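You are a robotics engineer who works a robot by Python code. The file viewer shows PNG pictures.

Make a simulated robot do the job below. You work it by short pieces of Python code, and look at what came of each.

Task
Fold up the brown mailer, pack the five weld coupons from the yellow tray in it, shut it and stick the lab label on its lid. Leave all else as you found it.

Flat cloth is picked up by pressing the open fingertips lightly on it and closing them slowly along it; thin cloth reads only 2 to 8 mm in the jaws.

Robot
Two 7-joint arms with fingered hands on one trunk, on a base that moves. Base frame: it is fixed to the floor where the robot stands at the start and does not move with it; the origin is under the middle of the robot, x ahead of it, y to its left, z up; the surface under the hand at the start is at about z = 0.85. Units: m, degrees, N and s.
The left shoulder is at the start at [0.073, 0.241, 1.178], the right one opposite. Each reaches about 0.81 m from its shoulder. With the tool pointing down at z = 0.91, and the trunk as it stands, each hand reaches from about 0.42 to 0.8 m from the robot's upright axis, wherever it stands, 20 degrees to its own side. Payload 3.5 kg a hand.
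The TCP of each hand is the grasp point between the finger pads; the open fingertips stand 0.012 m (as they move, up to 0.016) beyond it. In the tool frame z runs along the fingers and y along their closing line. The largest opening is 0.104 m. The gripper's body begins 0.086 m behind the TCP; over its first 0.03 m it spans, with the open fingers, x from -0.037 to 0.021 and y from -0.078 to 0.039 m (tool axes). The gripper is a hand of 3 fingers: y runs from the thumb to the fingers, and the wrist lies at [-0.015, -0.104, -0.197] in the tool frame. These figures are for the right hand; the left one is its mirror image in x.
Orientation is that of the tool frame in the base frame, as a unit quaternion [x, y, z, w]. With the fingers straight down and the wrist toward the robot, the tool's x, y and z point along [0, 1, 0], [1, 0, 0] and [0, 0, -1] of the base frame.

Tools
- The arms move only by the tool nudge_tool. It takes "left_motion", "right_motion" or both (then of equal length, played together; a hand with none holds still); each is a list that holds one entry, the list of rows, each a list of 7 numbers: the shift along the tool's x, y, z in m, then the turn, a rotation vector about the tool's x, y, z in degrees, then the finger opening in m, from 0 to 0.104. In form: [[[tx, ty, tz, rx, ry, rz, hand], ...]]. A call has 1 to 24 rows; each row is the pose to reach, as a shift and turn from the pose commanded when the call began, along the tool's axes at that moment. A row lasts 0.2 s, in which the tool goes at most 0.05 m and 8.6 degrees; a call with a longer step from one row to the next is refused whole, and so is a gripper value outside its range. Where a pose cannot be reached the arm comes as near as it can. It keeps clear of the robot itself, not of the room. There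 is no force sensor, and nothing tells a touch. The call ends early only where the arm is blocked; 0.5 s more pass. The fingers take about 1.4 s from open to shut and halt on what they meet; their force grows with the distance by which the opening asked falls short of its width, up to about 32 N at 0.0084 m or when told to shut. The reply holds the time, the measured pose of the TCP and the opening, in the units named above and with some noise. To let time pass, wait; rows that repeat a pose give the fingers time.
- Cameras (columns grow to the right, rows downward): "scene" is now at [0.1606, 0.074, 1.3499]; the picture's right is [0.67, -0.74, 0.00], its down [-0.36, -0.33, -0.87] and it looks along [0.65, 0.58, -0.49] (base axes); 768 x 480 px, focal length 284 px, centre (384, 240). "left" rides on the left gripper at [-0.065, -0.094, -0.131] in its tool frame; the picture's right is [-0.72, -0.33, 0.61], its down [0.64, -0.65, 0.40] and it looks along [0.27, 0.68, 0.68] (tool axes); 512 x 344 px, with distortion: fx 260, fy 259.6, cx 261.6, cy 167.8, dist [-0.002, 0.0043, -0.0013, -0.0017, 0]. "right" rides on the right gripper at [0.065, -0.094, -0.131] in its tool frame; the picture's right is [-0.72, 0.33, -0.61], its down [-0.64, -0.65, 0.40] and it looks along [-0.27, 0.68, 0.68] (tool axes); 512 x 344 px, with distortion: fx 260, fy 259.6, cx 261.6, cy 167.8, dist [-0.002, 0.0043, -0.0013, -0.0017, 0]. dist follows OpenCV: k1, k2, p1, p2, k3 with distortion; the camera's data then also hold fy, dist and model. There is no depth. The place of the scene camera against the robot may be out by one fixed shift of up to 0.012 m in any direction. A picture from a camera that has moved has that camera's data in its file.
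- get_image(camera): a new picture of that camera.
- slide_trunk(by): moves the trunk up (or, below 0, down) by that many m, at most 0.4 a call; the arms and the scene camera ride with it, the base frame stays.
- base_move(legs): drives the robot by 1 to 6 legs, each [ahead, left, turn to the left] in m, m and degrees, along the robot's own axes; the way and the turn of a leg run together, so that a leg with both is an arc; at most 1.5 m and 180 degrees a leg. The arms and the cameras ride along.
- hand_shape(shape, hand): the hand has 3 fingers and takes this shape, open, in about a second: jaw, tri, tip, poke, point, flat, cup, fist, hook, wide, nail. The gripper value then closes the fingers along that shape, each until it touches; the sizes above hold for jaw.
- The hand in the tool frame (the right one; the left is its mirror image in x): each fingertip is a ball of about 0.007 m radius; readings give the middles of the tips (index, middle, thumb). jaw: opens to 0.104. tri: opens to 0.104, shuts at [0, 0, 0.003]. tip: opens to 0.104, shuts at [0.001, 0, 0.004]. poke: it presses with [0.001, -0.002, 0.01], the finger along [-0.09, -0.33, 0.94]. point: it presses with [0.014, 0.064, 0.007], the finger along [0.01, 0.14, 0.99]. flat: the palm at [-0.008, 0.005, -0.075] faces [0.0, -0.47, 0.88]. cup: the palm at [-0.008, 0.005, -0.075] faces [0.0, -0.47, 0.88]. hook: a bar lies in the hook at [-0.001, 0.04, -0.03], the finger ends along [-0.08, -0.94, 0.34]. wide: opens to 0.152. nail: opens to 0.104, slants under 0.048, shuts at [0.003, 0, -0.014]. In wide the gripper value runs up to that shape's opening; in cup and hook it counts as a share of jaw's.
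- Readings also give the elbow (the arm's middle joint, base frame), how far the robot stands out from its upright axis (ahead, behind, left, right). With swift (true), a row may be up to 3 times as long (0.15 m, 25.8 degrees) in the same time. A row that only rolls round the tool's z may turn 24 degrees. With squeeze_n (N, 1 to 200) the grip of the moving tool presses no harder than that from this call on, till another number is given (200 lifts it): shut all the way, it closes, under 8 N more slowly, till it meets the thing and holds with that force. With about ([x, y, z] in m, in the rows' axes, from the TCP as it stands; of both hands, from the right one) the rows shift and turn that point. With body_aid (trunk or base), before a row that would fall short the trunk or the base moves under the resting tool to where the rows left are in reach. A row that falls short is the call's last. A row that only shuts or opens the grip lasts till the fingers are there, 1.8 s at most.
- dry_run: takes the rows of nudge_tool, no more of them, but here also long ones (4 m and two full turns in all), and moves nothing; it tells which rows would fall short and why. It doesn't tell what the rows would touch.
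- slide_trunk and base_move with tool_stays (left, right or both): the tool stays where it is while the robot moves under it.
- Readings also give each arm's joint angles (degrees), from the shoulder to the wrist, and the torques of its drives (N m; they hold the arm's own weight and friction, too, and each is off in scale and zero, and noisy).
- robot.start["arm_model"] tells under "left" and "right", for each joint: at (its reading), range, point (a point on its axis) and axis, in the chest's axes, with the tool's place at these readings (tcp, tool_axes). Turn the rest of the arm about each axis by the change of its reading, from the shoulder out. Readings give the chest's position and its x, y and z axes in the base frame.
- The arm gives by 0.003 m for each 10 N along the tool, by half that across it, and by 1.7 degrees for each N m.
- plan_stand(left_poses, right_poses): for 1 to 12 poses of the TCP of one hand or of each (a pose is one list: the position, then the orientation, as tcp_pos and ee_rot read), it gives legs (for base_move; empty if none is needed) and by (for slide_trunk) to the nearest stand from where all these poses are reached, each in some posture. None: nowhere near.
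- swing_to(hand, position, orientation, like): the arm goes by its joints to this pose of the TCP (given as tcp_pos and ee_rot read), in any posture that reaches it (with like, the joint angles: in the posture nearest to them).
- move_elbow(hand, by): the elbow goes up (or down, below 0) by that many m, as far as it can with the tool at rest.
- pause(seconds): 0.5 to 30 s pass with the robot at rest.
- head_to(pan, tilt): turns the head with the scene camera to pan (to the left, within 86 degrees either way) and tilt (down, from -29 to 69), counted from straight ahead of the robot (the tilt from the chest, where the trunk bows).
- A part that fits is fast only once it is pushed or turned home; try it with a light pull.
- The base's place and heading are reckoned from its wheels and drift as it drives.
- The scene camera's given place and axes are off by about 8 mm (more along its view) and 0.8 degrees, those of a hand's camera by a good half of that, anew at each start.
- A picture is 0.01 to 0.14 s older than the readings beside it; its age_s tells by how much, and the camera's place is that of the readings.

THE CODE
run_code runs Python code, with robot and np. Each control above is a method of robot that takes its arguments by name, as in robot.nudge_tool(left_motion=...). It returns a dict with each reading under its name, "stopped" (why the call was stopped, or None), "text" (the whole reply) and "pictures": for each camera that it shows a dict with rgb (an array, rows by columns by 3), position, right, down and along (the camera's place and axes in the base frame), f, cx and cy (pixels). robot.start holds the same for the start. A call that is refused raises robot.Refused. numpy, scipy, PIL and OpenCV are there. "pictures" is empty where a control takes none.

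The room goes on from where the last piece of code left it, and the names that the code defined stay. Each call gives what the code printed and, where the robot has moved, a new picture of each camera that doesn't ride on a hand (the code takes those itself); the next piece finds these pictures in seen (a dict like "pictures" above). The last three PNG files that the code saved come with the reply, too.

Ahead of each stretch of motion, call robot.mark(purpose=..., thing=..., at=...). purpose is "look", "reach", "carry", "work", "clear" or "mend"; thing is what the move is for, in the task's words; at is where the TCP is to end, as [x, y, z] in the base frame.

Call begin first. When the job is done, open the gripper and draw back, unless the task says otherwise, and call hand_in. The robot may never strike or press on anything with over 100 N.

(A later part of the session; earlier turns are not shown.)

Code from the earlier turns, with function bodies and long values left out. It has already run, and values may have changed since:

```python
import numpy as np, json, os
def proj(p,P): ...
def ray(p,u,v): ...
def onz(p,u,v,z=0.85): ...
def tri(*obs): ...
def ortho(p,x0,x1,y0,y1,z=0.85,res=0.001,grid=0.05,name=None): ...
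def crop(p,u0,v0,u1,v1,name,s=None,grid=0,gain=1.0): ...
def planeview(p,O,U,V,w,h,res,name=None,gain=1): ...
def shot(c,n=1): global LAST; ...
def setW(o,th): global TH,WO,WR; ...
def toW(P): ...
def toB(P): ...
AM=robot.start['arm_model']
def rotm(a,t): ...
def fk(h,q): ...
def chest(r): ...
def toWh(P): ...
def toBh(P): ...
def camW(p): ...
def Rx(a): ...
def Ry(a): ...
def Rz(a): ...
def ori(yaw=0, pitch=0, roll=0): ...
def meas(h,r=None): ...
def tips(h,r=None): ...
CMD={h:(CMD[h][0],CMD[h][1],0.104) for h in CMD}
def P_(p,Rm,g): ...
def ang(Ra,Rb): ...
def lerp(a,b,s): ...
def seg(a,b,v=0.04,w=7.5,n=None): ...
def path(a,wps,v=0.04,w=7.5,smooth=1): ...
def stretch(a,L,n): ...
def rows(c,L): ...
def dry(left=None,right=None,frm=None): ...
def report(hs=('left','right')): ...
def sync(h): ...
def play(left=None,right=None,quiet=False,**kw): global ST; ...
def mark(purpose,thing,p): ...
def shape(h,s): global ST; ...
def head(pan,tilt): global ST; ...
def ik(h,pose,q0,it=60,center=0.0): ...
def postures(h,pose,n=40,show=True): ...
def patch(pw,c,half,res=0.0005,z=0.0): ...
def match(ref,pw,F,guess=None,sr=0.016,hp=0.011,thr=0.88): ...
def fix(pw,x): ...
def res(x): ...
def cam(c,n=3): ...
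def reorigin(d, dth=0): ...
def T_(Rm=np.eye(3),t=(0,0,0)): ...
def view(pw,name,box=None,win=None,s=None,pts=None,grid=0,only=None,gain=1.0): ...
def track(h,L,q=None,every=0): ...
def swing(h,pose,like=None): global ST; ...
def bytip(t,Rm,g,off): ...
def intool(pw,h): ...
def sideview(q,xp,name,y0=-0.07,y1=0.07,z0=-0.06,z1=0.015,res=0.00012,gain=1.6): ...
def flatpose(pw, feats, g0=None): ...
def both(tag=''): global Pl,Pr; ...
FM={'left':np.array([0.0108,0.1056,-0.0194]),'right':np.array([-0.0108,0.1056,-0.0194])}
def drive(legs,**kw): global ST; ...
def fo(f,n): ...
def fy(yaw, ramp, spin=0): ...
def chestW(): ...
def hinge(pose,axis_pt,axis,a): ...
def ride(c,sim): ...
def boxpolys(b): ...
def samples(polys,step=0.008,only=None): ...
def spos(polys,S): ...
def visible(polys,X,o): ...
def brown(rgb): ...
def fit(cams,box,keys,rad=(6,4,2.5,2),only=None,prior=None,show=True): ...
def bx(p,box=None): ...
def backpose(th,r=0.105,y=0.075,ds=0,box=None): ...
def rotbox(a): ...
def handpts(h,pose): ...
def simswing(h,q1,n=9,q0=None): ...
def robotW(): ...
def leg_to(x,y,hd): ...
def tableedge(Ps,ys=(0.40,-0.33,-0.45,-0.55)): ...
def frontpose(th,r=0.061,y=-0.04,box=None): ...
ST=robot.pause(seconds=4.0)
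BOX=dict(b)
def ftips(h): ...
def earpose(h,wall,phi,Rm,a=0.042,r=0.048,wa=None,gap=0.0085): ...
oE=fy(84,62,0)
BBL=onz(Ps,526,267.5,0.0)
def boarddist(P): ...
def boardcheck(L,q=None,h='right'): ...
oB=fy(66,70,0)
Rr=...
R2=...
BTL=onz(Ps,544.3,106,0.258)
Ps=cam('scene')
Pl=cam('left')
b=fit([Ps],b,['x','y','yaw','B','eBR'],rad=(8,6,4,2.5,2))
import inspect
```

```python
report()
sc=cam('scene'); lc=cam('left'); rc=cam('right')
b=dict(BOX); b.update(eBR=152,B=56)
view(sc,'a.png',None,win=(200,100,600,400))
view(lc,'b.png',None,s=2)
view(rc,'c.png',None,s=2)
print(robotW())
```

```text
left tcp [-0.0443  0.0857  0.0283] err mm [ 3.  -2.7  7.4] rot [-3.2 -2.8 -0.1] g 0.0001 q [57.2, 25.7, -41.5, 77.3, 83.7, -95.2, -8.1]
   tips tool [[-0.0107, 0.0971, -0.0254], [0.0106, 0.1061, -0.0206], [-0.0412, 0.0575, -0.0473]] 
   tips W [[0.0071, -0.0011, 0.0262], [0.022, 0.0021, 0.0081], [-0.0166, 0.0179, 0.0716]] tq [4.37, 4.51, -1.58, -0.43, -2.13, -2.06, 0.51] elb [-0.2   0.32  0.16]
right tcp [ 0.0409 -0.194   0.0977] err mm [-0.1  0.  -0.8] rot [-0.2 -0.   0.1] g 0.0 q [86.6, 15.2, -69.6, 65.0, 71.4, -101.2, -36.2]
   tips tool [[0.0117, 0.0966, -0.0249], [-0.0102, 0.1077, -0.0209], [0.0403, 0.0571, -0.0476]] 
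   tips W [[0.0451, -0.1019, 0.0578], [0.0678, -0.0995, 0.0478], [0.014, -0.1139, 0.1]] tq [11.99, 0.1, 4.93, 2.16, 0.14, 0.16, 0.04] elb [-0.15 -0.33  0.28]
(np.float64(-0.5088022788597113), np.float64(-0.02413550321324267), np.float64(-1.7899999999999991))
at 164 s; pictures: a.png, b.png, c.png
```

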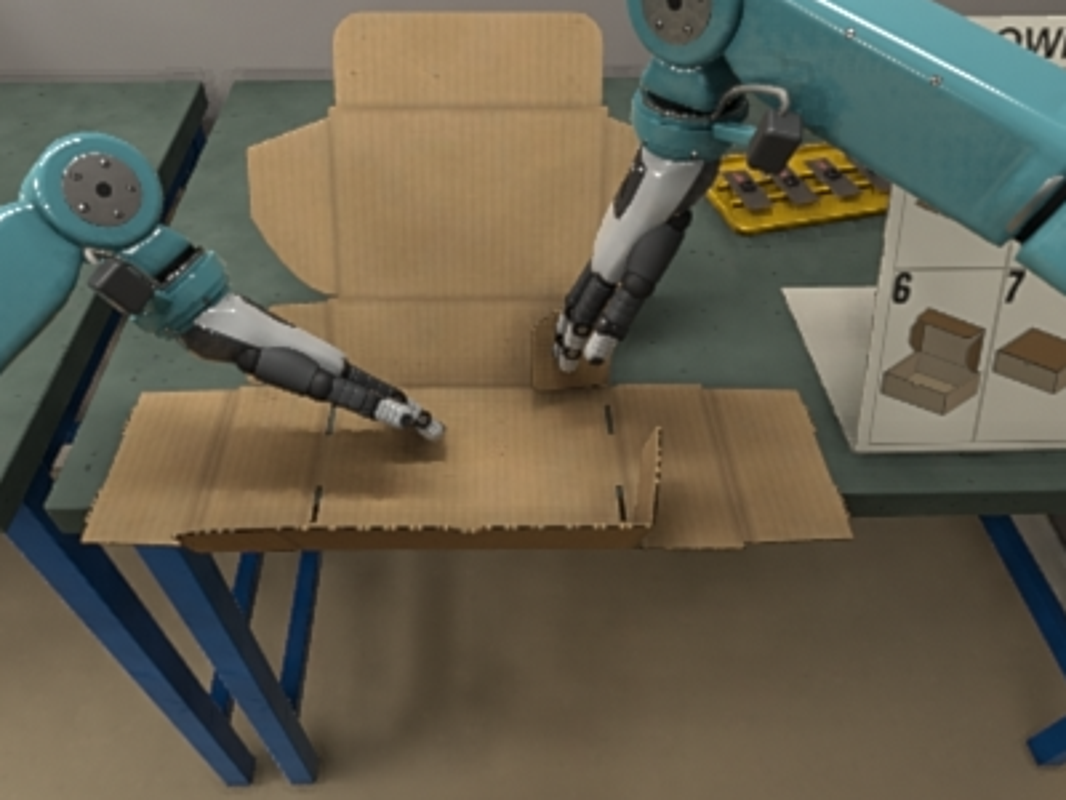

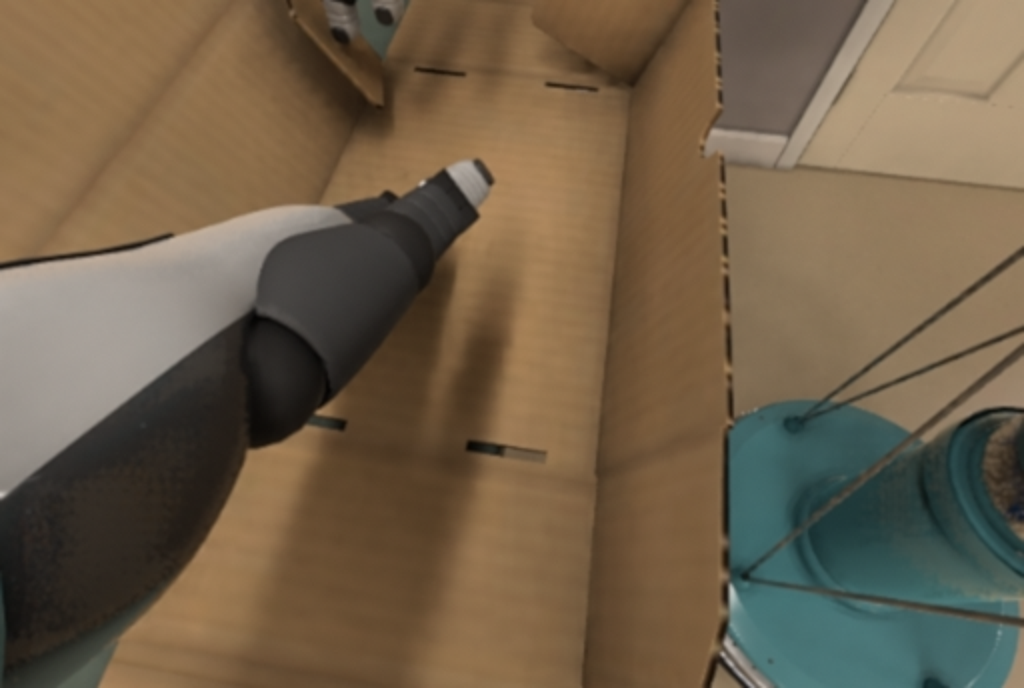

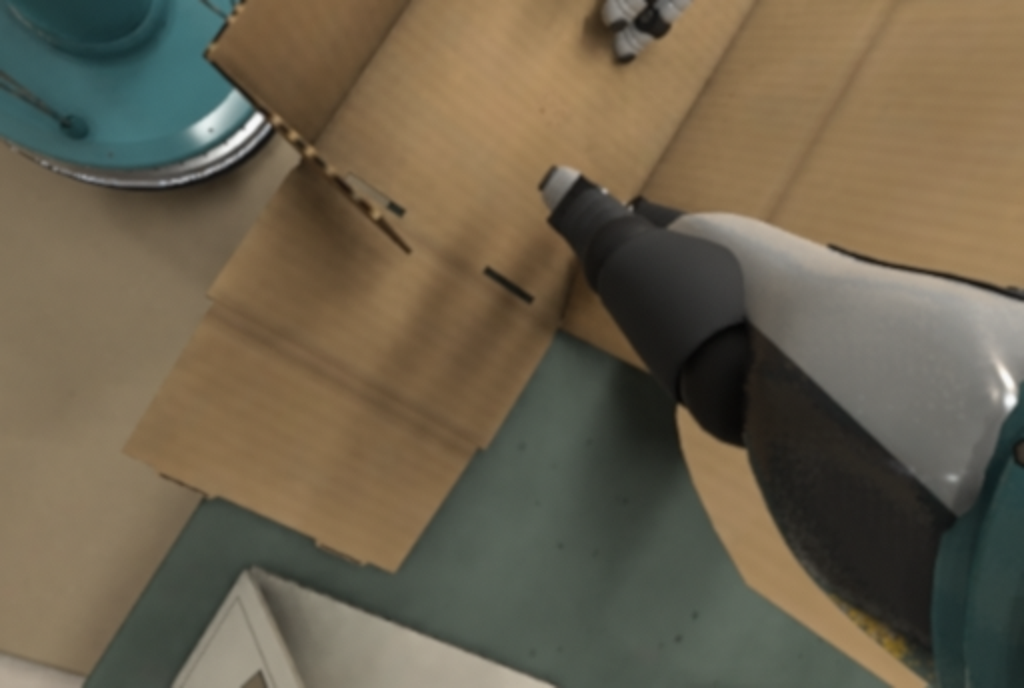

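```python
b=dict(BOX); b.update(eBR=152,B=55)
b=fit([sc],b,['x','y','yaw','F','eFR','B','eBR'])
view(sc,'a.png',b,win=(270,100,530,330),pts=tips('right'))
view(lc,'b.png',b,s=2,pts=tips('right'))
print(b)
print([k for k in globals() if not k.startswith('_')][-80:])
print(CMD['right'][0], oB, fy(80,66))
```

```text
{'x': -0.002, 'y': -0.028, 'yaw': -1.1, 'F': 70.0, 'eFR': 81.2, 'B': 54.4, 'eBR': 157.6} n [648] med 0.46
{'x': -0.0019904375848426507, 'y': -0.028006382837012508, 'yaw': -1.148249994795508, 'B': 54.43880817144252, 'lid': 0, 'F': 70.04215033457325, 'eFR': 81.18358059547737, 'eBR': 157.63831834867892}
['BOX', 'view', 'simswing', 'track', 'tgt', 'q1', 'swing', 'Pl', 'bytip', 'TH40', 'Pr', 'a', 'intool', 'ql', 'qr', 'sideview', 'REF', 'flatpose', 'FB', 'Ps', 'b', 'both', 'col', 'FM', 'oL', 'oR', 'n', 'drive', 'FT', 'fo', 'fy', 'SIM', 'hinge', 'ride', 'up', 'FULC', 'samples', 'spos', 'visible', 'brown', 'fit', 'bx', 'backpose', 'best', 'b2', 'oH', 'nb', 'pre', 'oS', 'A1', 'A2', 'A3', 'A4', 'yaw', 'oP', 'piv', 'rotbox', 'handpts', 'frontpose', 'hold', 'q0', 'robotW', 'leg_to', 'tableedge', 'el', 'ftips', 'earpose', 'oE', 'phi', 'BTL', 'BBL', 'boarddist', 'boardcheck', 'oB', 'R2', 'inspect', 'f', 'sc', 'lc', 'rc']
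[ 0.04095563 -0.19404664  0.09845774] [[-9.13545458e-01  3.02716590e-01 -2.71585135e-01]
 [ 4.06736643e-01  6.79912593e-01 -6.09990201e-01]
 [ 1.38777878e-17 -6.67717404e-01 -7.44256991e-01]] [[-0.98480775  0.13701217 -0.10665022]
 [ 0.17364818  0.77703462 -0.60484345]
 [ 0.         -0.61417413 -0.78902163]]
at 164 s; pictures: a.png, b.png
```

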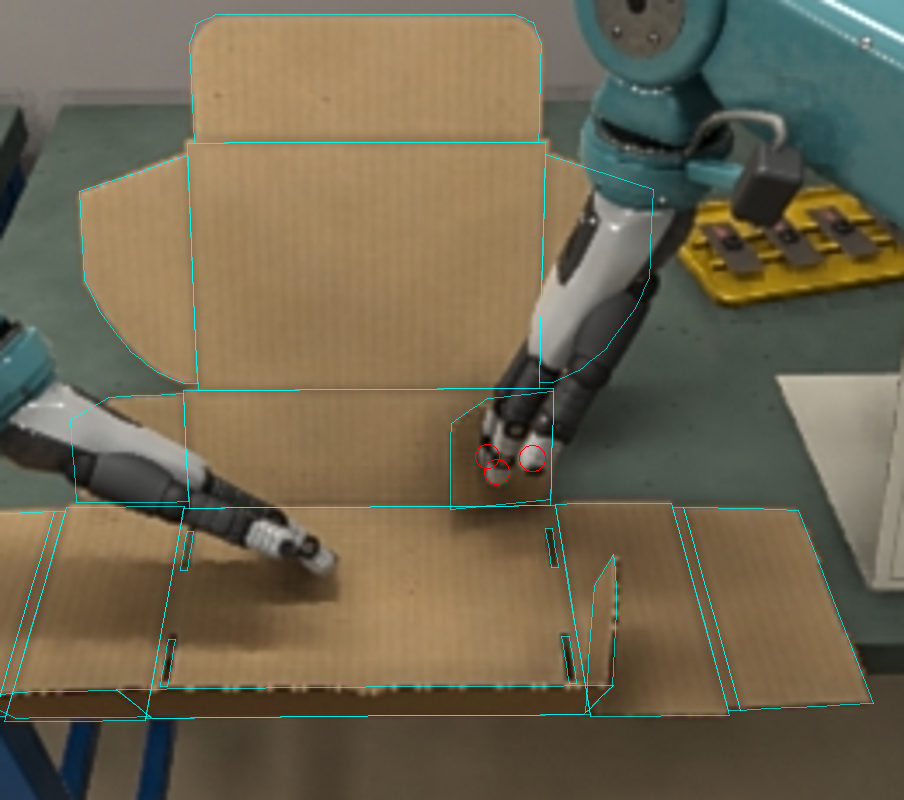

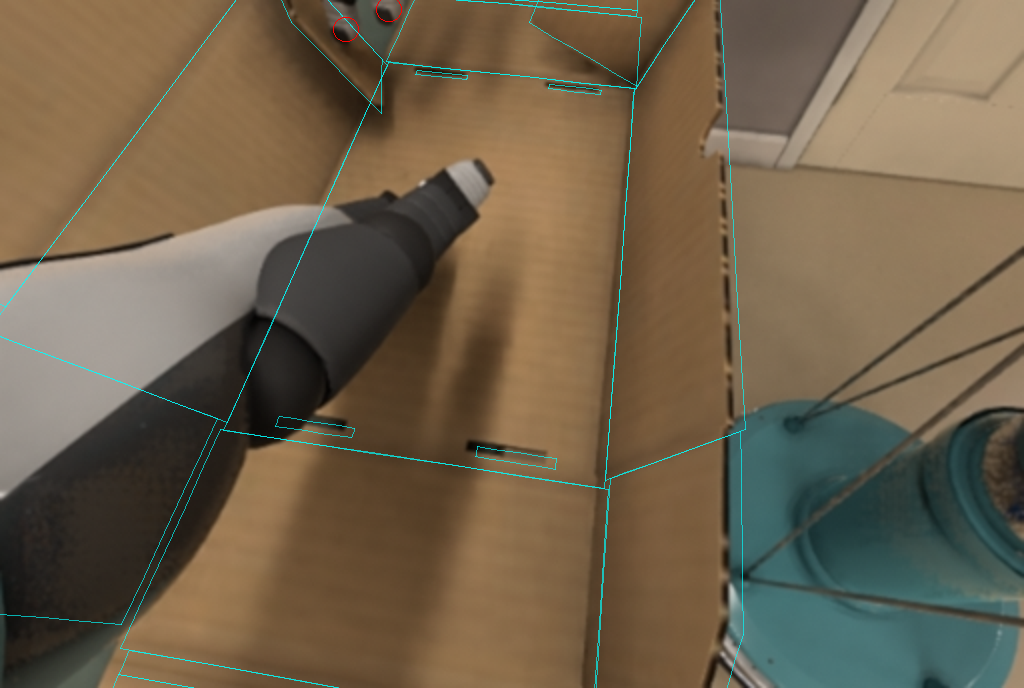

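```python
BOX.update(x=b['x'],y=b['y'],yaw=b['yaw'],F=70,eFR=81,B=65)
oH=fy(80,66)
R1=[earpose('right','B',p,oH,a=0.04,r=0.048)[0] for p in np.linspace(143,64,7)]
t=R1[-1][0]+oH@FM['right']; print(t)
hold=bx([0.018,-0.022,0.0])
R2=path(R1[-1],[bytip([t[0]-0.015,t[1]-0.002,0.108],oH,0.104,FM['right']),bytip([hold[0]+0.005,-0.10,0.112],oH,0.104,FM['right']),bytip([hold[0],hold[1],0.05],oH,0.104,FM['right'])],v=0.032)
R2+=[bytip([hold[0],hold[1],z],oH,0.104,FM['right']) for z in (0.025,0.011,0.004,-0.001)]
oEL=fy(-84,62,0)
pre=earpose('left','F',-20,oEL)[0]; print(pre[0]+ftips('left')@oEL.T)
L2=path(CMD['left'],[bytip([0.0,0.04,0.075],fy(-85,48,-35),0.104,FM['left']),bytip([-0.06,0.13,0.112],fy(-84,58,-12),0.104,FM['left']),bytip([-0.135,0.14,0.095],oEL,0.104,FM['left']),pre],v=0.035)
print(len(R2),len(L2))
L=[CMD['left']]*len(R1)+stretch(CMD['left'],L2,len(R2)); Rr=R1+R2
track('left',L,every=4); track('right',Rr,every=4); boardcheck(Rr)
for ps in L[7:]: print(np.round(ps[0]+ftips('left')@ps[1].T,3).tolist())
r=dry(L,Rr)
```

```text
[ 0.06934932 -0.17169832  0.04283795]
[[-0.13300458  0.13235037  0.04231036]
 [-0.10989949  0.12968579  0.03192031]
 [-0.16342329  0.14911198  0.08251022]]
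13 11
   0 [ 58  25 -43  75  83 -97  -7] 0.0 elb [-0.2   0.31  0.16] wr [0.05 0.19 0.2 ]
   4 [ 58  25 -43  75  83 -97  -7] 0.0 elb [-0.2   0.31  0.16] wr [0.05 0.19 0.2 ]
   8 [  62   28  -43   83   83 -103   -5] 0.0 elb [-0.19  0.33  0.18] wr [0.04 0.19 0.26]
   12 [  67   38  -42  100   85 -113   -9] 0.0 elb [-0.2   0.38  0.22] wr [-0.01  0.21  0.34]
   16 [  65   51  -42  124   86 -114  -15] 0.0 elb [-0.24  0.43  0.23] wr [-0.11  0.22  0.36]
left end [  57   51  -47  125   75 -108  -20] worst 0.0002 margin 0.0 elb [-0.26  0.43  0.21] wr [-0.11  0.21  0.3 ]
   0 [  87   17  -69   68   72 -102  -35] 0.0 elb [-0.16 -0.34  0.28] wr [ 0.06 -0.17  0.32]
   4 [  85   24  -68   74   73 -103  -37] 0.0002 elb [-0.17 -0.38  0.27] wr [ 0.05 -0.21  0.32]
   8 [  89   26  -67   72   75 -106  -40] 0.0 elb [-0.17 -0.38  0.29] wr [ 0.05 -0.23  0.36]
   12 [  89   21  -66   81   77 -110  -26] 0.0 elb [-0.16 -0.36  0.29] wr [ 0.02 -0.16  0.38]
   16 [  82   14  -71   79   71 -101  -22] 0.0 elb [-0.16 -0.33  0.25] wr [ 0.01 -0.11  0.29]
right end [ 80  14 -72  78  69 -99 -23] worst 0.0002 margin 5.4 elb [-0.16 -0.33  0.24] wr [ 0.01 -0.11  0.27]
board clearance wrist,forearm,hand,cam [0.154 0.154 0.137 0.177]
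[[-0.003, 0.011, 0.035], [0.013, 0.016, 0.016], [-0.024, 0.028, 0.081]]
[[-0.009, 0.021, 0.058], [0.008, 0.025, 0.039], [-0.031, 0.037, 0.104]]
[[-0.016, 0.032, 0.078], [0.002, 0.036, 0.06], [-0.039, 0.047, 0.123]]
[[-0.025, 0.046, 0.093], [-0.007, 0.05, 0.076], [-0.05, 0.061, 0.138]]
[[-0.038, 0.064, 0.103], [-0.018, 0.067, 0.087], [-0.063, 0.078, 0.147]]
[[-0.051, 0.083, 0.11], [-0.031, 0.085, 0.095], [-0.078, 0.098, 0.153]]
[[-0.065, 0.103, 0.116], [-0.044, 0.105, 0.102], [-0.093, 0.118, 0.159]]
[[-0.082, 0.12, 0.119], [-0.06, 0.121, 0.107], [-0.111, 0.135, 0.161]]
[[-0.107, 0.131, 0.117], [-0.085, 0.131, 0.105], [-0.137, 0.146, 0.158]]
[[-0.133, 0.137, 0.108], [-0.11, 0.135, 0.097], [-0.163, 0.153, 0.148]]
[[-0.147, 0.139, 0.091], [-0.124, 0.136, 0.081], [-0.177, 0.156, 0.131]]
[[-0.144, 0.137, 0.069], [-0.12, 0.134, 0.059], [-0.174, 0.153, 0.109]]
[[-0.133, 0.132, 0.042], [-0.11, 0.13, 0.032], [-0.163, 0.149, 0.083]]
every row is in reach
left fingertips at the last pose, as now bent (base frame): [[-0.011, 0.648, 0.891], [0.011, 0.655, 0.882], [-0.047, 0.653, 0.932]]
right fingertips at the last pose, as now bent (base frame): [[0.173, 0.526, 0.859], [0.194, 0.537, 0.849], [0.15, 0.504, 0.901]]
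at 164 s; pictures: scene
```

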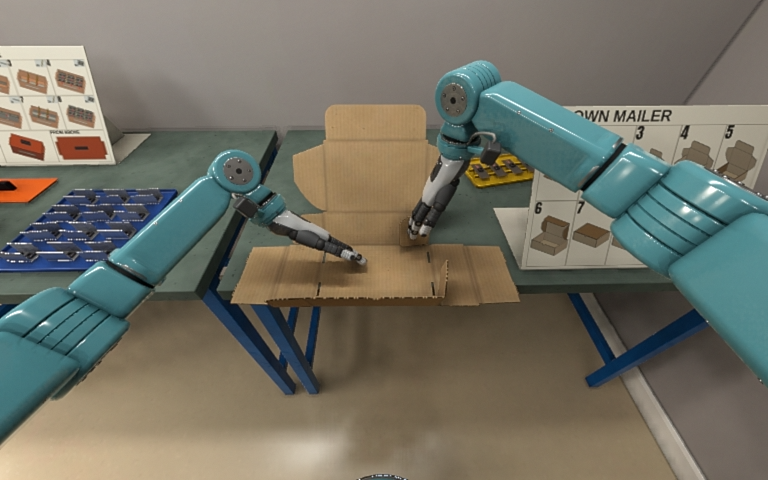

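```python
mark("clear","right back ear of the brown mailer",R1[-1][0])
play(right=R1,quiet=True)
mark("reach","base and left front ear of the brown mailer",pre[0])
play(left=L[7:],right=R2)
Ps=cam('scene'); b=dict(BOX); b.update(B=64,eBR=82); b=fit([Ps],b,['x','y','yaw','F','eFR','B','eBR'],rad=(8,6,4,2.5,2))
view(Ps,'a.png',b,win=(200,60,600,360),pts=list(tips('right'))+list(tips('left')))
Pl=cam('left'); view(Pl,'b.png',b,pts=list(tips('left')))
```

```text
left tcp [-0.1309  0.2268  0.0762] err mm [ 0.2 -0.1  1.4] rot [ 0.1 -0.1 -0.2] g 0.0001 q [71.7, 56.6, -64.5, 125.4, 80.5, -97.4, -17.4]
   tips tool [[-0.0107, 0.0971, -0.0254], [0.0117, 0.106, -0.0191], [-0.0412, 0.0575, -0.0473]] 
   tips W [[-0.1319, 0.1315, 0.0429], [-0.1092, 0.1299, 0.0328], [-0.1644, 0.1488, 0.0832]] tq [9.76, 3.15, 5.13, 0.56, 0.05, 0.07, -0.03] elb [-0.25  0.44  0.26]
right tcp [-0.0094 -0.1407  0.0546] err mm [2.2 1.6 6.1] rot [ 2.1 -1.   0.3] g 0.0 q [87.3, 17.5, -82.7, 80.0, 78.8, -90.4, -20.6]
   tips tool [[0.0117, 0.0966, -0.0249], [-0.0106, 0.105, -0.0177], [0.0403, 0.0571, -0.0476]] 
   tips W [[-0.0048, -0.0471, 0.0184], [0.0177, -0.0483, 0.0079], [-0.0366, -0.0608, 0.0596]] tq [5.63, -1.39, 0.82, 0.4, -0.04, 0.86, 0.1] elb [-0.16 -0.34  0.27]
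{'x': -0.0017, 'y': -0.028, 'yaw': -1.1, 'F': 69.9, 'eFR': 80.2, 'B': 52.5, 'eBR': 81.3} n [617] med 0.49
at 170 s; pictures: scene, a.png, b.png
```

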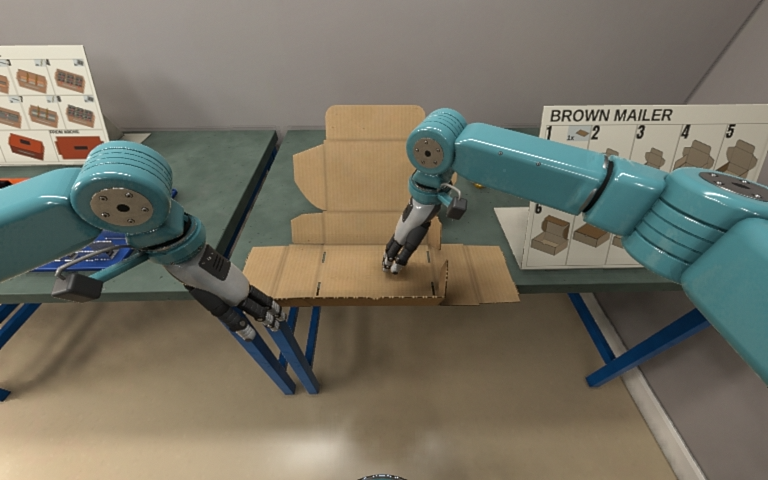

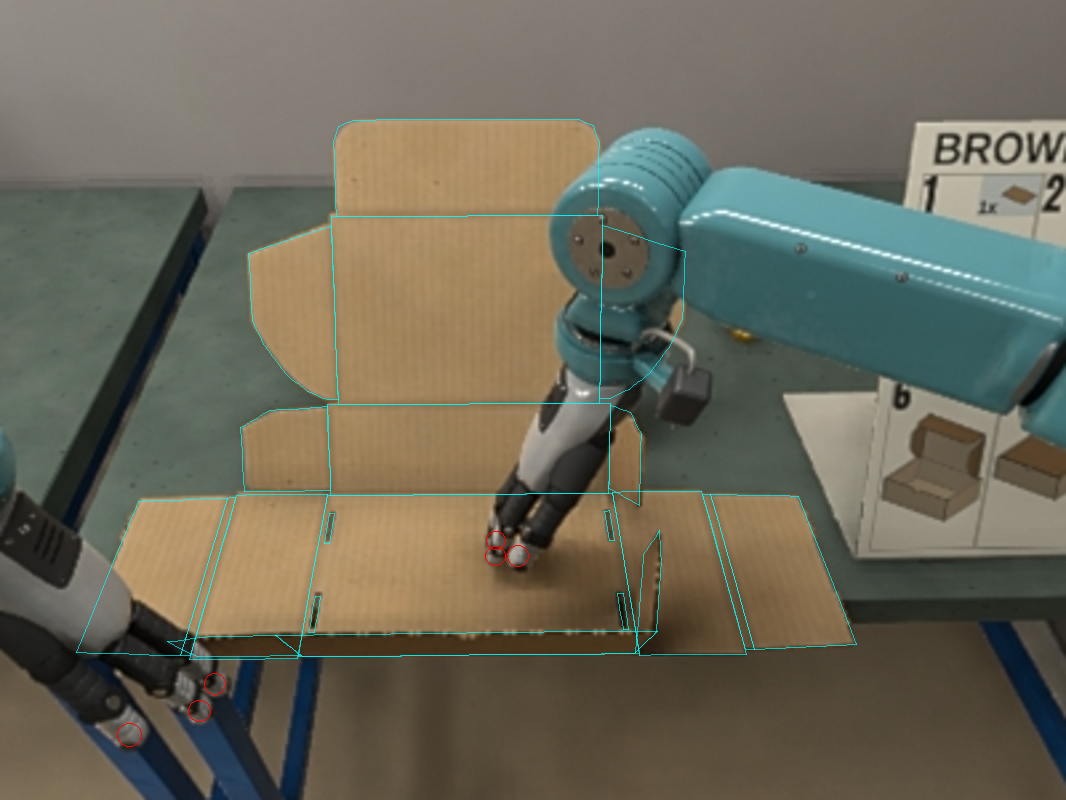

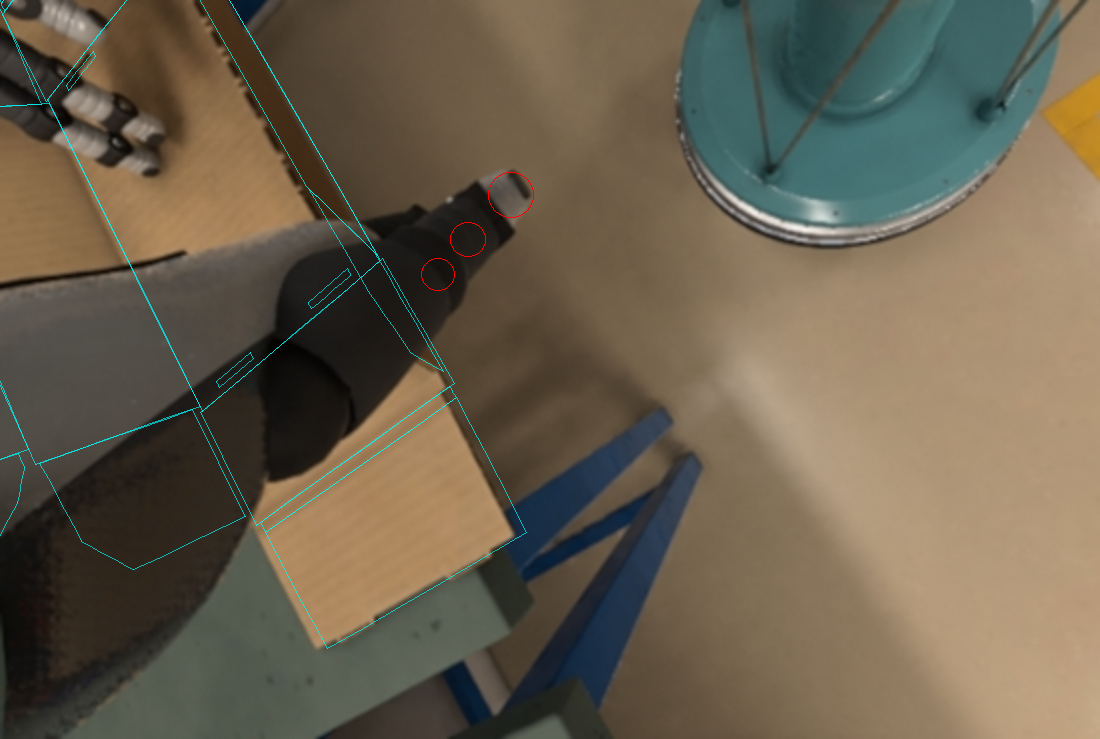

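```python
BOX.update({k:b[k] for k in('x','y','yaw','F','eFR','B','eBR')})
L=[earpose('left','F',p,oEL,wa=np.interp(p,[0,90,157],[71,70,68]))[0] for p in np.linspace(-8,155,15)]
mark("work","left front ear of the brown mailer",L[-1][0])
r=dry(L,None)
if 'every row' in r['text']:
    play(left=L)
    Ps=cam('scene'); b=dict(BOX); b.update(F=68,eFL=153); b=fit([Ps],b,['x','y','yaw','F','eFL','B'],rad=(8,6,4,2.5,2))
    view(Ps,'a.png',b,win=(200,100,600,400),pts=list(tips('left')))
    Pr=cam('right'); view(Pr,'b.png',b,pts=list(tips('left')))
```

```text
every row is in reach
left fingertips at the last pose, as now bent (base frame): [[0.085, 0.595, 0.899], [0.107, 0.601, 0.889], [0.049, 0.599, 0.94]]
left tcp [-0.0614  0.1416  0.0827] err mm [ 0.4  0.6 -0.1] rot [ 0.1 -0.1 -0.2] g 0.0961 q [78.2, 35.4, -68.0, 105.4, 77.1, -100.6, -16.7]
   tips tool [[-0.0128, 0.0962, -0.0251], [0.0117, 0.106, -0.0191], [-0.0412, 0.0575, -0.0473]] 
   tips W [[-0.0646, 0.047, 0.0497], [-0.0397, 0.0448, 0.0393], [-0.0949, 0.0637, 0.0897]] tq [11.49, 1.63, 5.14, 0.92, 0.19, 0.11, -0.06] elb [-0.18  0.36  0.25]
{'x': 0.0002, 'y': -0.0245, 'yaw': -1.4, 'F': 71.5, 'eFL': 162.7, 'B': 53.0} n [609] med 0.4
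at 173 s; pictures: scene, a.png, b.png
```

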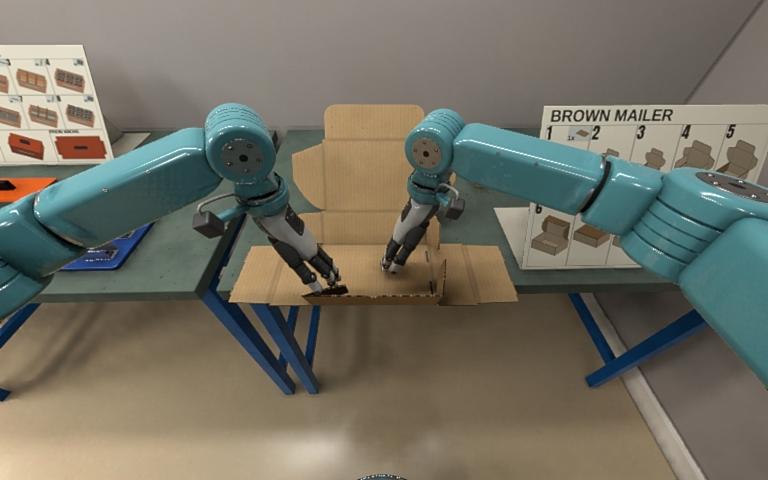

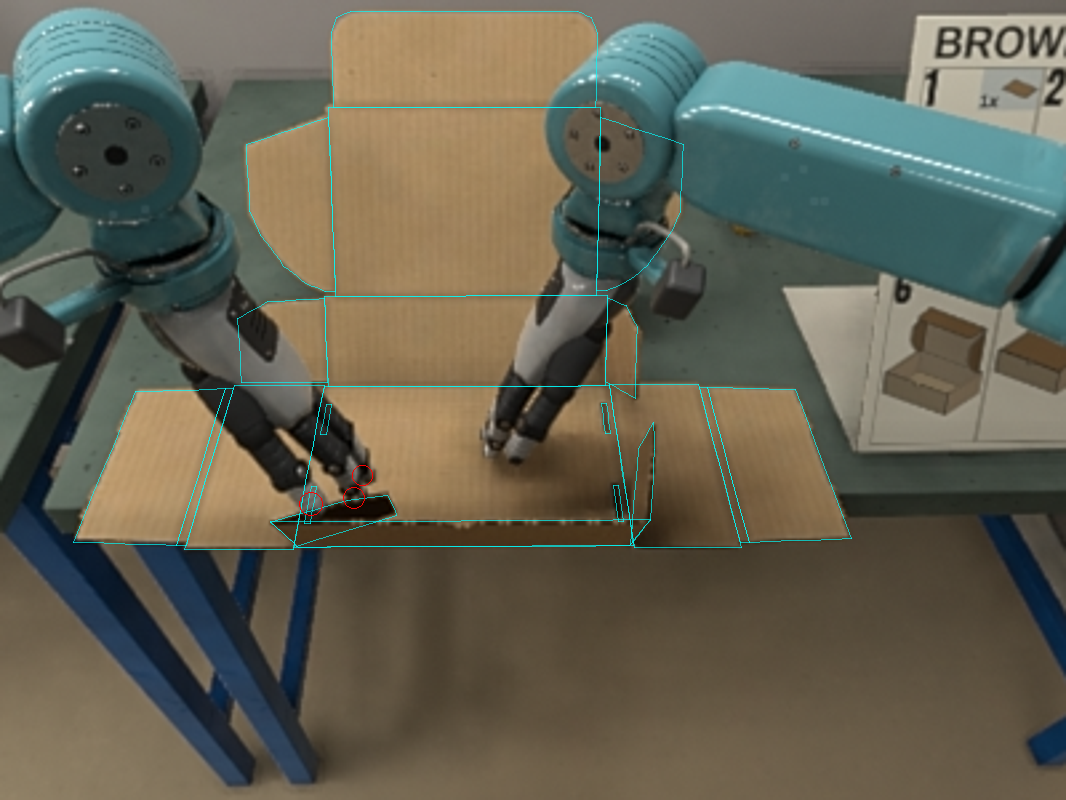

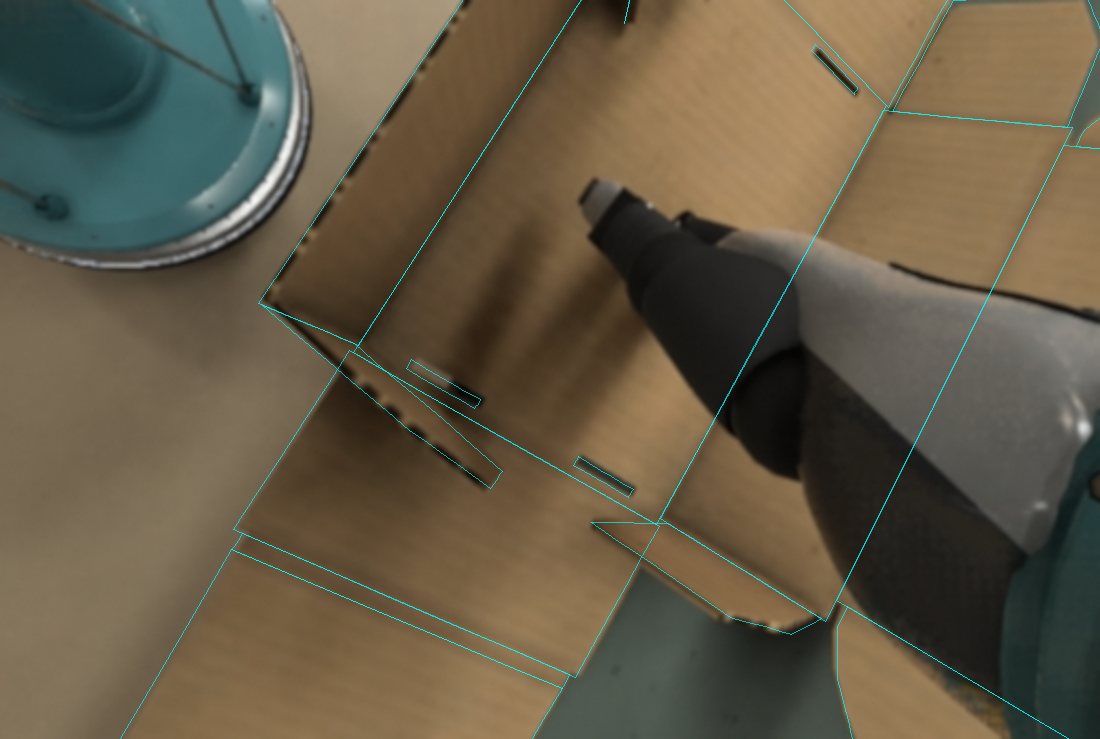

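```python
BOX.update({k:b[k] for k in('x','y','yaw','F','B')})
report(['right'])
oBL=fy(-66,70,0); oHL=fy(-80,66)
def eB(p): return earpose('left','B',p,lerp((np.zeros(3),oBL,0),(np.zeros(3),oHL,0),np.clip(p/90,0,1))[1],a=np.interp(p,[0,70],[0.048,0.04]),r=np.interp(p,[0,60],[0.054,0.048]),wa=np.interp(p,[0,30,90,155],[53,57,57,53]))[0]
L1=[earpose('left','F',p,oEL,wa=71.5)[0] for p in np.linspace(141,66,7)]
pre=eB(-11); tp=pre[0]+oBL@FM['left']; print(tp)
L1+=path(L1[-1],[bytip([0.05,0.178,0.04],oBL,0.104,FM['left']),bytip([tp[0]+0.002,0.178,tp[2]+0.002],oBL,0.104,FM['left']),pre],v=0.03,smooth=0)
L2=[eB(p) for p in np.linspace(-2,155,15)]
for ps in L1[6:]+L2[:6]: print(np.round(ps[0]+ftips('left')@ps[1].T,3).tolist())
print(np.round(boxpolys(BOX)['eBL'],3)); print(np.round(boxpolys(BOX)['dL'],3))
track('left',L1+L2); r=dry(L1+L2,None)
```

```text
right tcp [-0.0082 -0.1403  0.0526] err mm [3.5 1.9 4.1] rot [ 2.2 -0.9  0. ] g 0.0 q [87.2, 17.1, -82.8, 79.4, 78.7, -90.2, -20.4]
   tips tool [[0.0117, 0.0966, -0.0249], [-0.0108, 0.1074, -0.0201], [0.0403, 0.0571, -0.0476]] 
   tips W [[-0.0032, -0.0467, 0.0166], [0.0201, -0.0447, 0.0066], [-0.035, -0.0603, 0.0578]] tq [7.1, 0.46, 0.61, 0.0, 0.02, -1.52, -0.02] elb [-0.16 -0.34  0.27]
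[0.14365024 0.14349218 0.01711095]
[[-0.066, 0.12, 0.063], [-0.043, 0.118, 0.052], [-0.097, 0.137, 0.103]]
[[-0.034, 0.136, 0.059], [-0.011, 0.137, 0.048], [-0.066, 0.148, 0.1]]
[[-0.003, 0.154, 0.055], [0.02, 0.157, 0.044], [-0.035, 0.16, 0.097]]
[[0.028, 0.172, 0.051], [0.05, 0.178, 0.04], [-0.004, 0.173, 0.093]]
[[0.052, 0.172, 0.046], [0.074, 0.178, 0.035], [0.02, 0.173, 0.088]]
[[0.076, 0.172, 0.04], [0.098, 0.178, 0.029], [0.044, 0.173, 0.083]]
[[0.1, 0.172, 0.035], [0.122, 0.178, 0.024], [0.068, 0.173, 0.078]]
[[0.124, 0.172, 0.03], [0.146, 0.178, 0.019], [0.092, 0.173, 0.072]]
[[0.123, 0.154, 0.029], [0.145, 0.16, 0.018], [0.091, 0.156, 0.071]]
[[0.122, 0.137, 0.028], [0.144, 0.143, 0.017], [0.09, 0.138, 0.07]]
[[0.115, 0.14, 0.033], [0.137, 0.146, 0.022], [0.083, 0.141, 0.075]]
[[0.105, 0.14, 0.039], [0.128, 0.145, 0.028], [0.074, 0.142, 0.081]]
[[0.095, 0.138, 0.044], [0.118, 0.143, 0.033], [0.063, 0.142, 0.087]]
[[0.086, 0.134, 0.049], [0.108, 0.138, 0.038], [0.054, 0.139, 0.091]]
[[0.078, 0.129, 0.052], [0.101, 0.132, 0.041], [0.046, 0.135, 0.094]]
[[0.072, 0.122, 0.055], [0.094, 0.125, 0.044], [0.04, 0.13, 0.097]]
[[0.079 0.087 0.004]
 [0.12  0.086 0.058]
 [0.12  0.132 0.056]
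 [0.112 0.156 0.046]
 [0.081 0.157 0.004]]
[[0.123 0.077 0.063]
 [0.203 0.075 0.169]
 [0.193 0.14  0.153]
 [0.162 0.141 0.112]
 [0.151 0.133 0.098]
 [0.136 0.117 0.079]
 [0.128 0.101 0.068]
 [0.123 0.085 0.063]]
left end [  87   20  -70   68   73 -101  -34] worst 0.0002 margin 10.3 elb [-0.14  0.28  0.28] wr [0.07 0.1  0.32]
every row is in reach
left fingertips at the last pose, as now bent (base frame): [[0.194, 0.64, 0.91], [0.215, 0.648, 0.899], [0.16, 0.639, 0.951]]
at 173 s; pictures: scene
```

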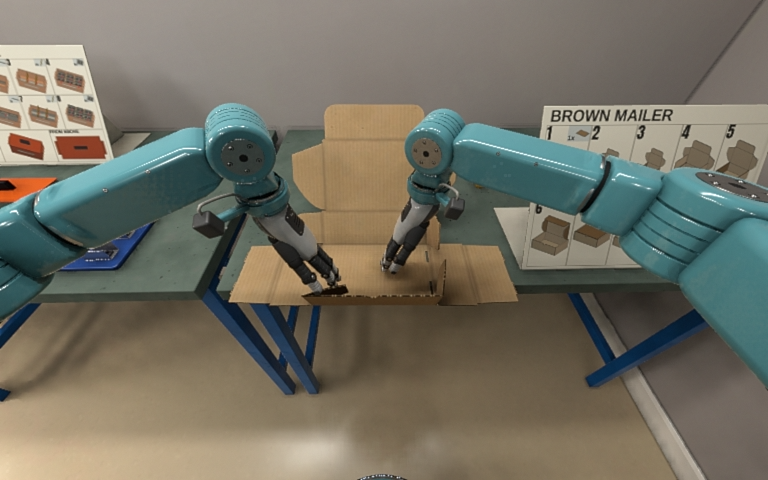

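```python
L1=[earpose('left','F',p,oEL,wa=71.5)[0] for p in np.linspace(141,66,7)]
L1+=path(L1[-1],[bytip([0.05,0.180,0.04],oBL,0.104,FM['left']),bytip([0.157,0.180,0.026],oBL,0.104,FM['left']),bytip([0.157,0.148,0.024],oBL,0.104,FM['left'])],v=0.03,smooth=0)
L2=[pre]+[eB(p) for p in np.linspace(-2,152,14)]
Rr=seg(CMD['right'],(CMD['right'][0]+[0,0,-0.002],)+CMD['right'][1:],n=3)
r=dry(L1+L2,None)
if 'every row' in r['text']:
    mark("work","left back ear of the brown mailer",L2[-1][0])
    play(left=L1,right=Rr,quiet=True)
    Ps=cam('scene'); b=dict(BOX); b.update(eFL=82); b=fit([Ps],b,['x','y','yaw','F','eFL','B'],rad=(8,6,4,2.5,2))
    view(Ps,'b.png',b,win=(200,100,600,400),pts=list(tips('left')))
    BOX.update({k:b[k] for k in('F','eFL')})
    play(left=L2)
    Ps=cam('scene'); b=dict(BOX); b.update(eBL=153); b=fit([Ps],b,['x','y','yaw','F','eBL','B'],rad=(8,6,4,2.5,2))
    view(Ps,'a.png',b,win=(200,100,600,400),pts=list(tips('left')))
    Pl=cam('left'); view(Pl,'c.png',b)
```

```text
every row is in reach
left fingertips at the last pose, as now bent (base frame): [[0.191, 0.641, 0.911], [0.213, 0.649, 0.9], [0.158, 0.64, 0.953]]
{'x': 0.0003, 'y': -0.0247, 'yaw': -1.5, 'F': 70.5, 'eFL': 83.1, 'B': 52.8} n [657] med 0.35
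left tcp [0.0483 0.1407 0.1005] err mm [-0.1 -0.1 -0. ] rot [ 0.2  0.1 -0.3] g 0.0 q [86.4, 20.3, -69.2, 68.4, 72.5, -101.8, -34.0]
   tips tool [[-0.0112, 0.0932, -0.021], [0.009, 0.108, -0.0217], [-0.0412, 0.0575, -0.0473]] 
   tips W [[0.0518, 0.0537, 0.0595], [0.0737, 0.0452, 0.0509], [0.0203, 0.0603, 0.1022]] tq [15.64, 0.86, 5.04, 1.55, 0.0, 0.27, -0.01] elb [-0.14  0.29  0.27]
{'x': 0.0005, 'y': -0.0321, 'yaw': -3.1, 'F': 70.6, 'eBL': 126.0, 'B': 51.0} n [628] med 0.48
at 182 s; pictures: scene, b.png, a.png, c.png
```

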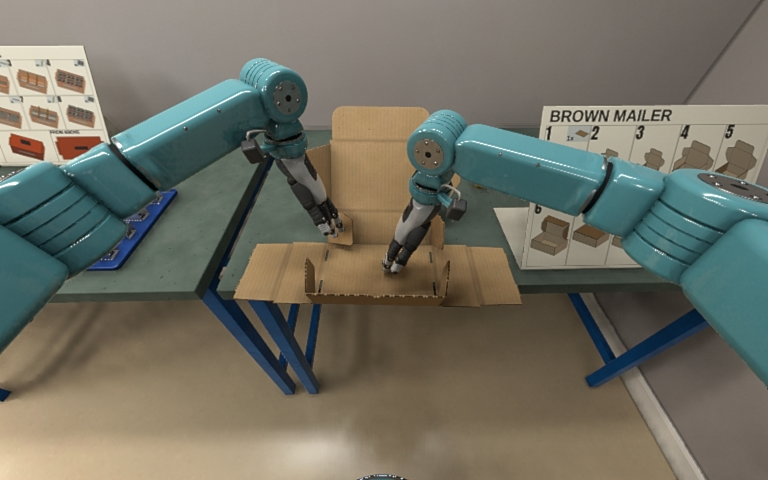

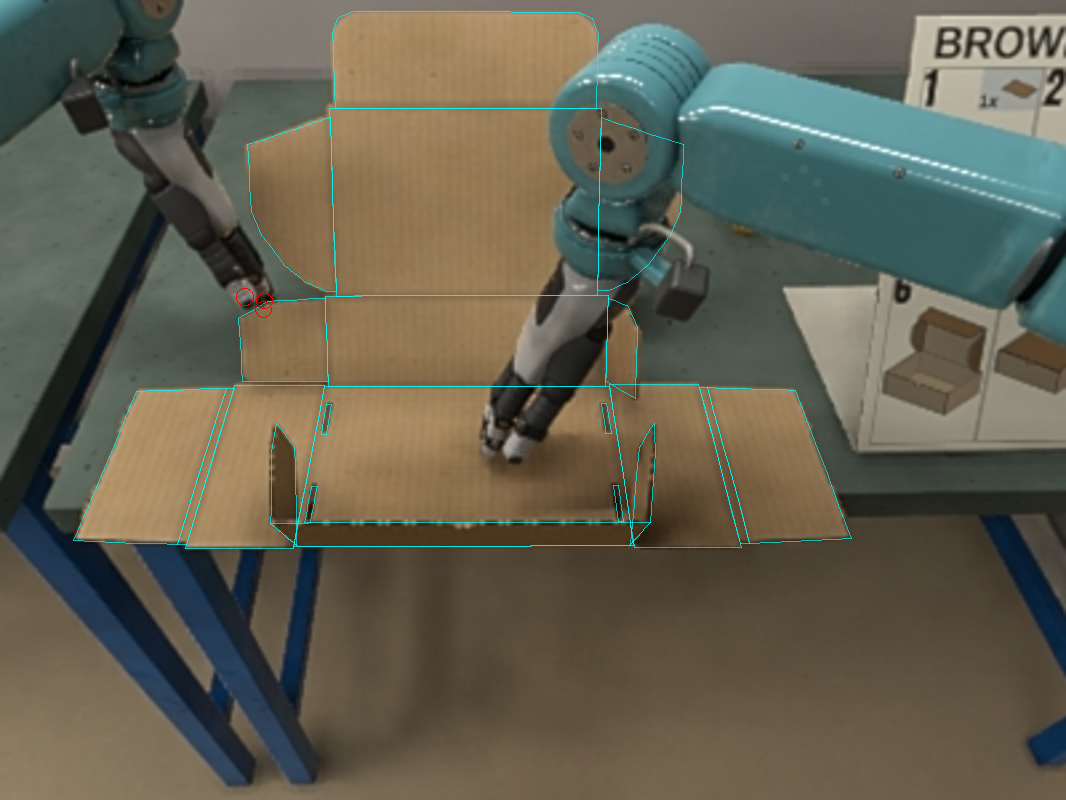

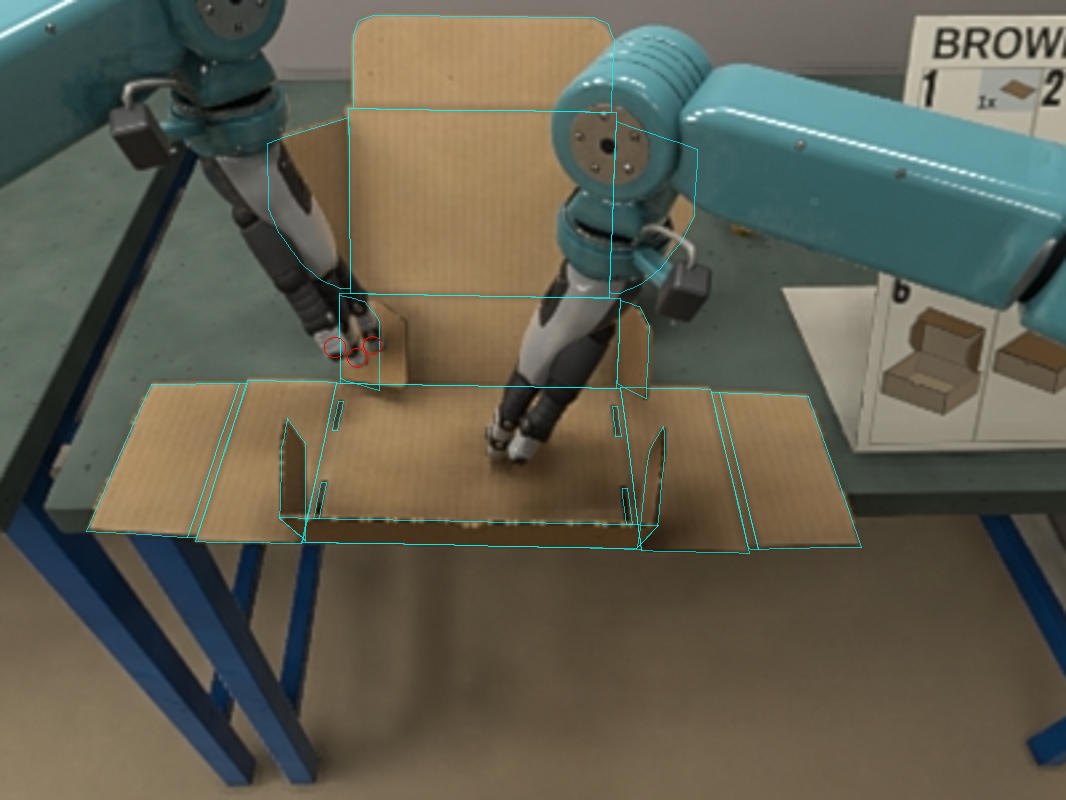

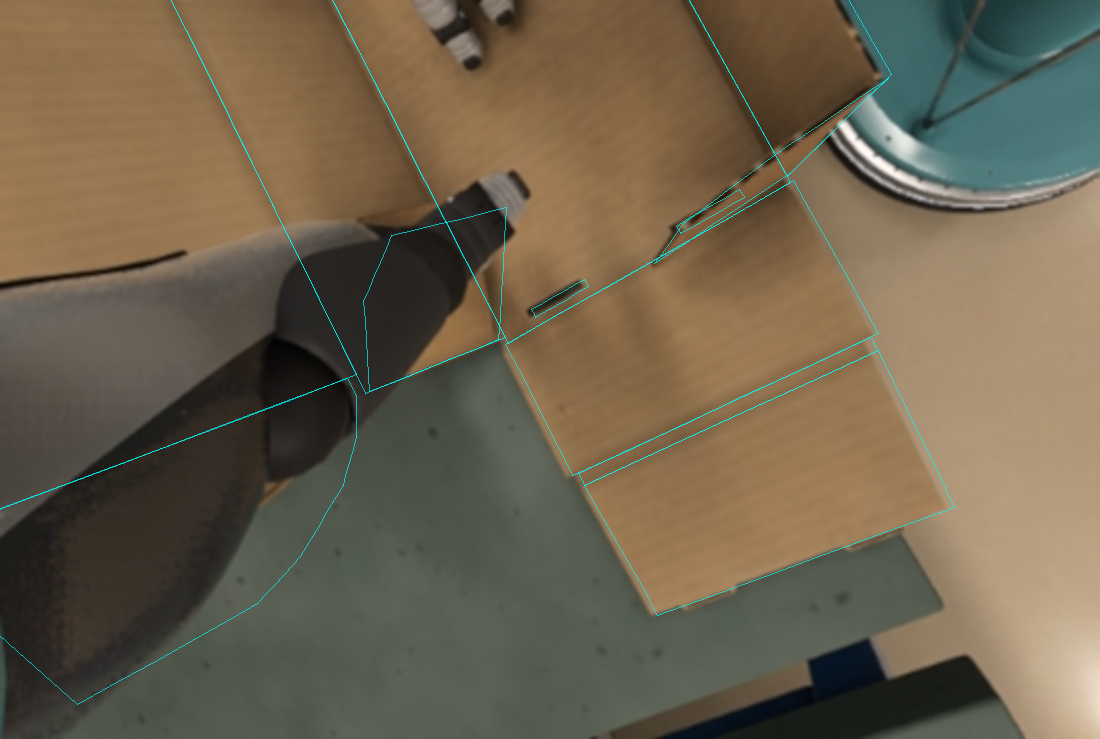

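```python
b['eBL']=156; b=fit([Ps],b,['x','y','yaw','F','eBL','B'],rad=(4,2.5,2))
view(Ps,'a.png',b,win=(280,160,480,320),pts=list(tips('left'))+list(tips('right')))
report(); print(CMD['right'][0]+CMD['right'][1]@FM['right'])
print(AM['left']['range'])
```

```text
{'x': 0.0005, 'y': -0.0322, 'yaw': -3.1, 'F': 70.7, 'eBL': 147.1, 'B': 51.0} n [634] med 0.47
left tcp [0.0483 0.1407 0.1005] err mm [-0.1 -0.1 -0. ] rot [ 0.2  0.1 -0.3] g 0.0 q [86.4, 20.3, -69.2, 68.4, 72.5, -101.8, -34.0]
   tips tool [[-0.0112, 0.0932, -0.021], [0.009, 0.108, -0.0217], [-0.0412, 0.0575, -0.0473]] 
   tips W [[0.0518, 0.0537, 0.0595], [0.0737, 0.0452, 0.0509], [0.0203, 0.0603, 0.1022]] tq [15.64, 0.86, 5.04, 1.55, 0.0, 0.27, -0.01] elb [-0.14  0.29  0.27]
right tcp [-0.0076 -0.1412  0.0532] err mm [4.  1.1 6.7] rot [ 2.6 -1.   0.2] g 0.0 q [87.0, 17.6, -82.7, 79.6, 78.7, -89.8, -20.7]
   tips tool [[0.0117, 0.0966, -0.0249], [-0.0107, 0.1064, -0.0187], [0.0403, 0.0571, -0.0476]] 
   tips W [[-0.0028, -0.0473, 0.0178], [0.0201, -0.0468, 0.0073], [-0.0347, -0.0613, 0.0588]] tq [5.54, -1.36, 0.31, 0.71, 0.11, 0.26, 0.14] elb [-0.16 -0.34  0.27]
[ 0.01556508 -0.05036267 -0.003     ]
[[-66.0, 170.0], [-23.0, 147.0], [-147.0, 147.0], [2.0, 144.0], [-164.0, 164.0], [-115.0, 115.0], [-172.0, 172.0]]
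at 182 s; pictures: a.png
```

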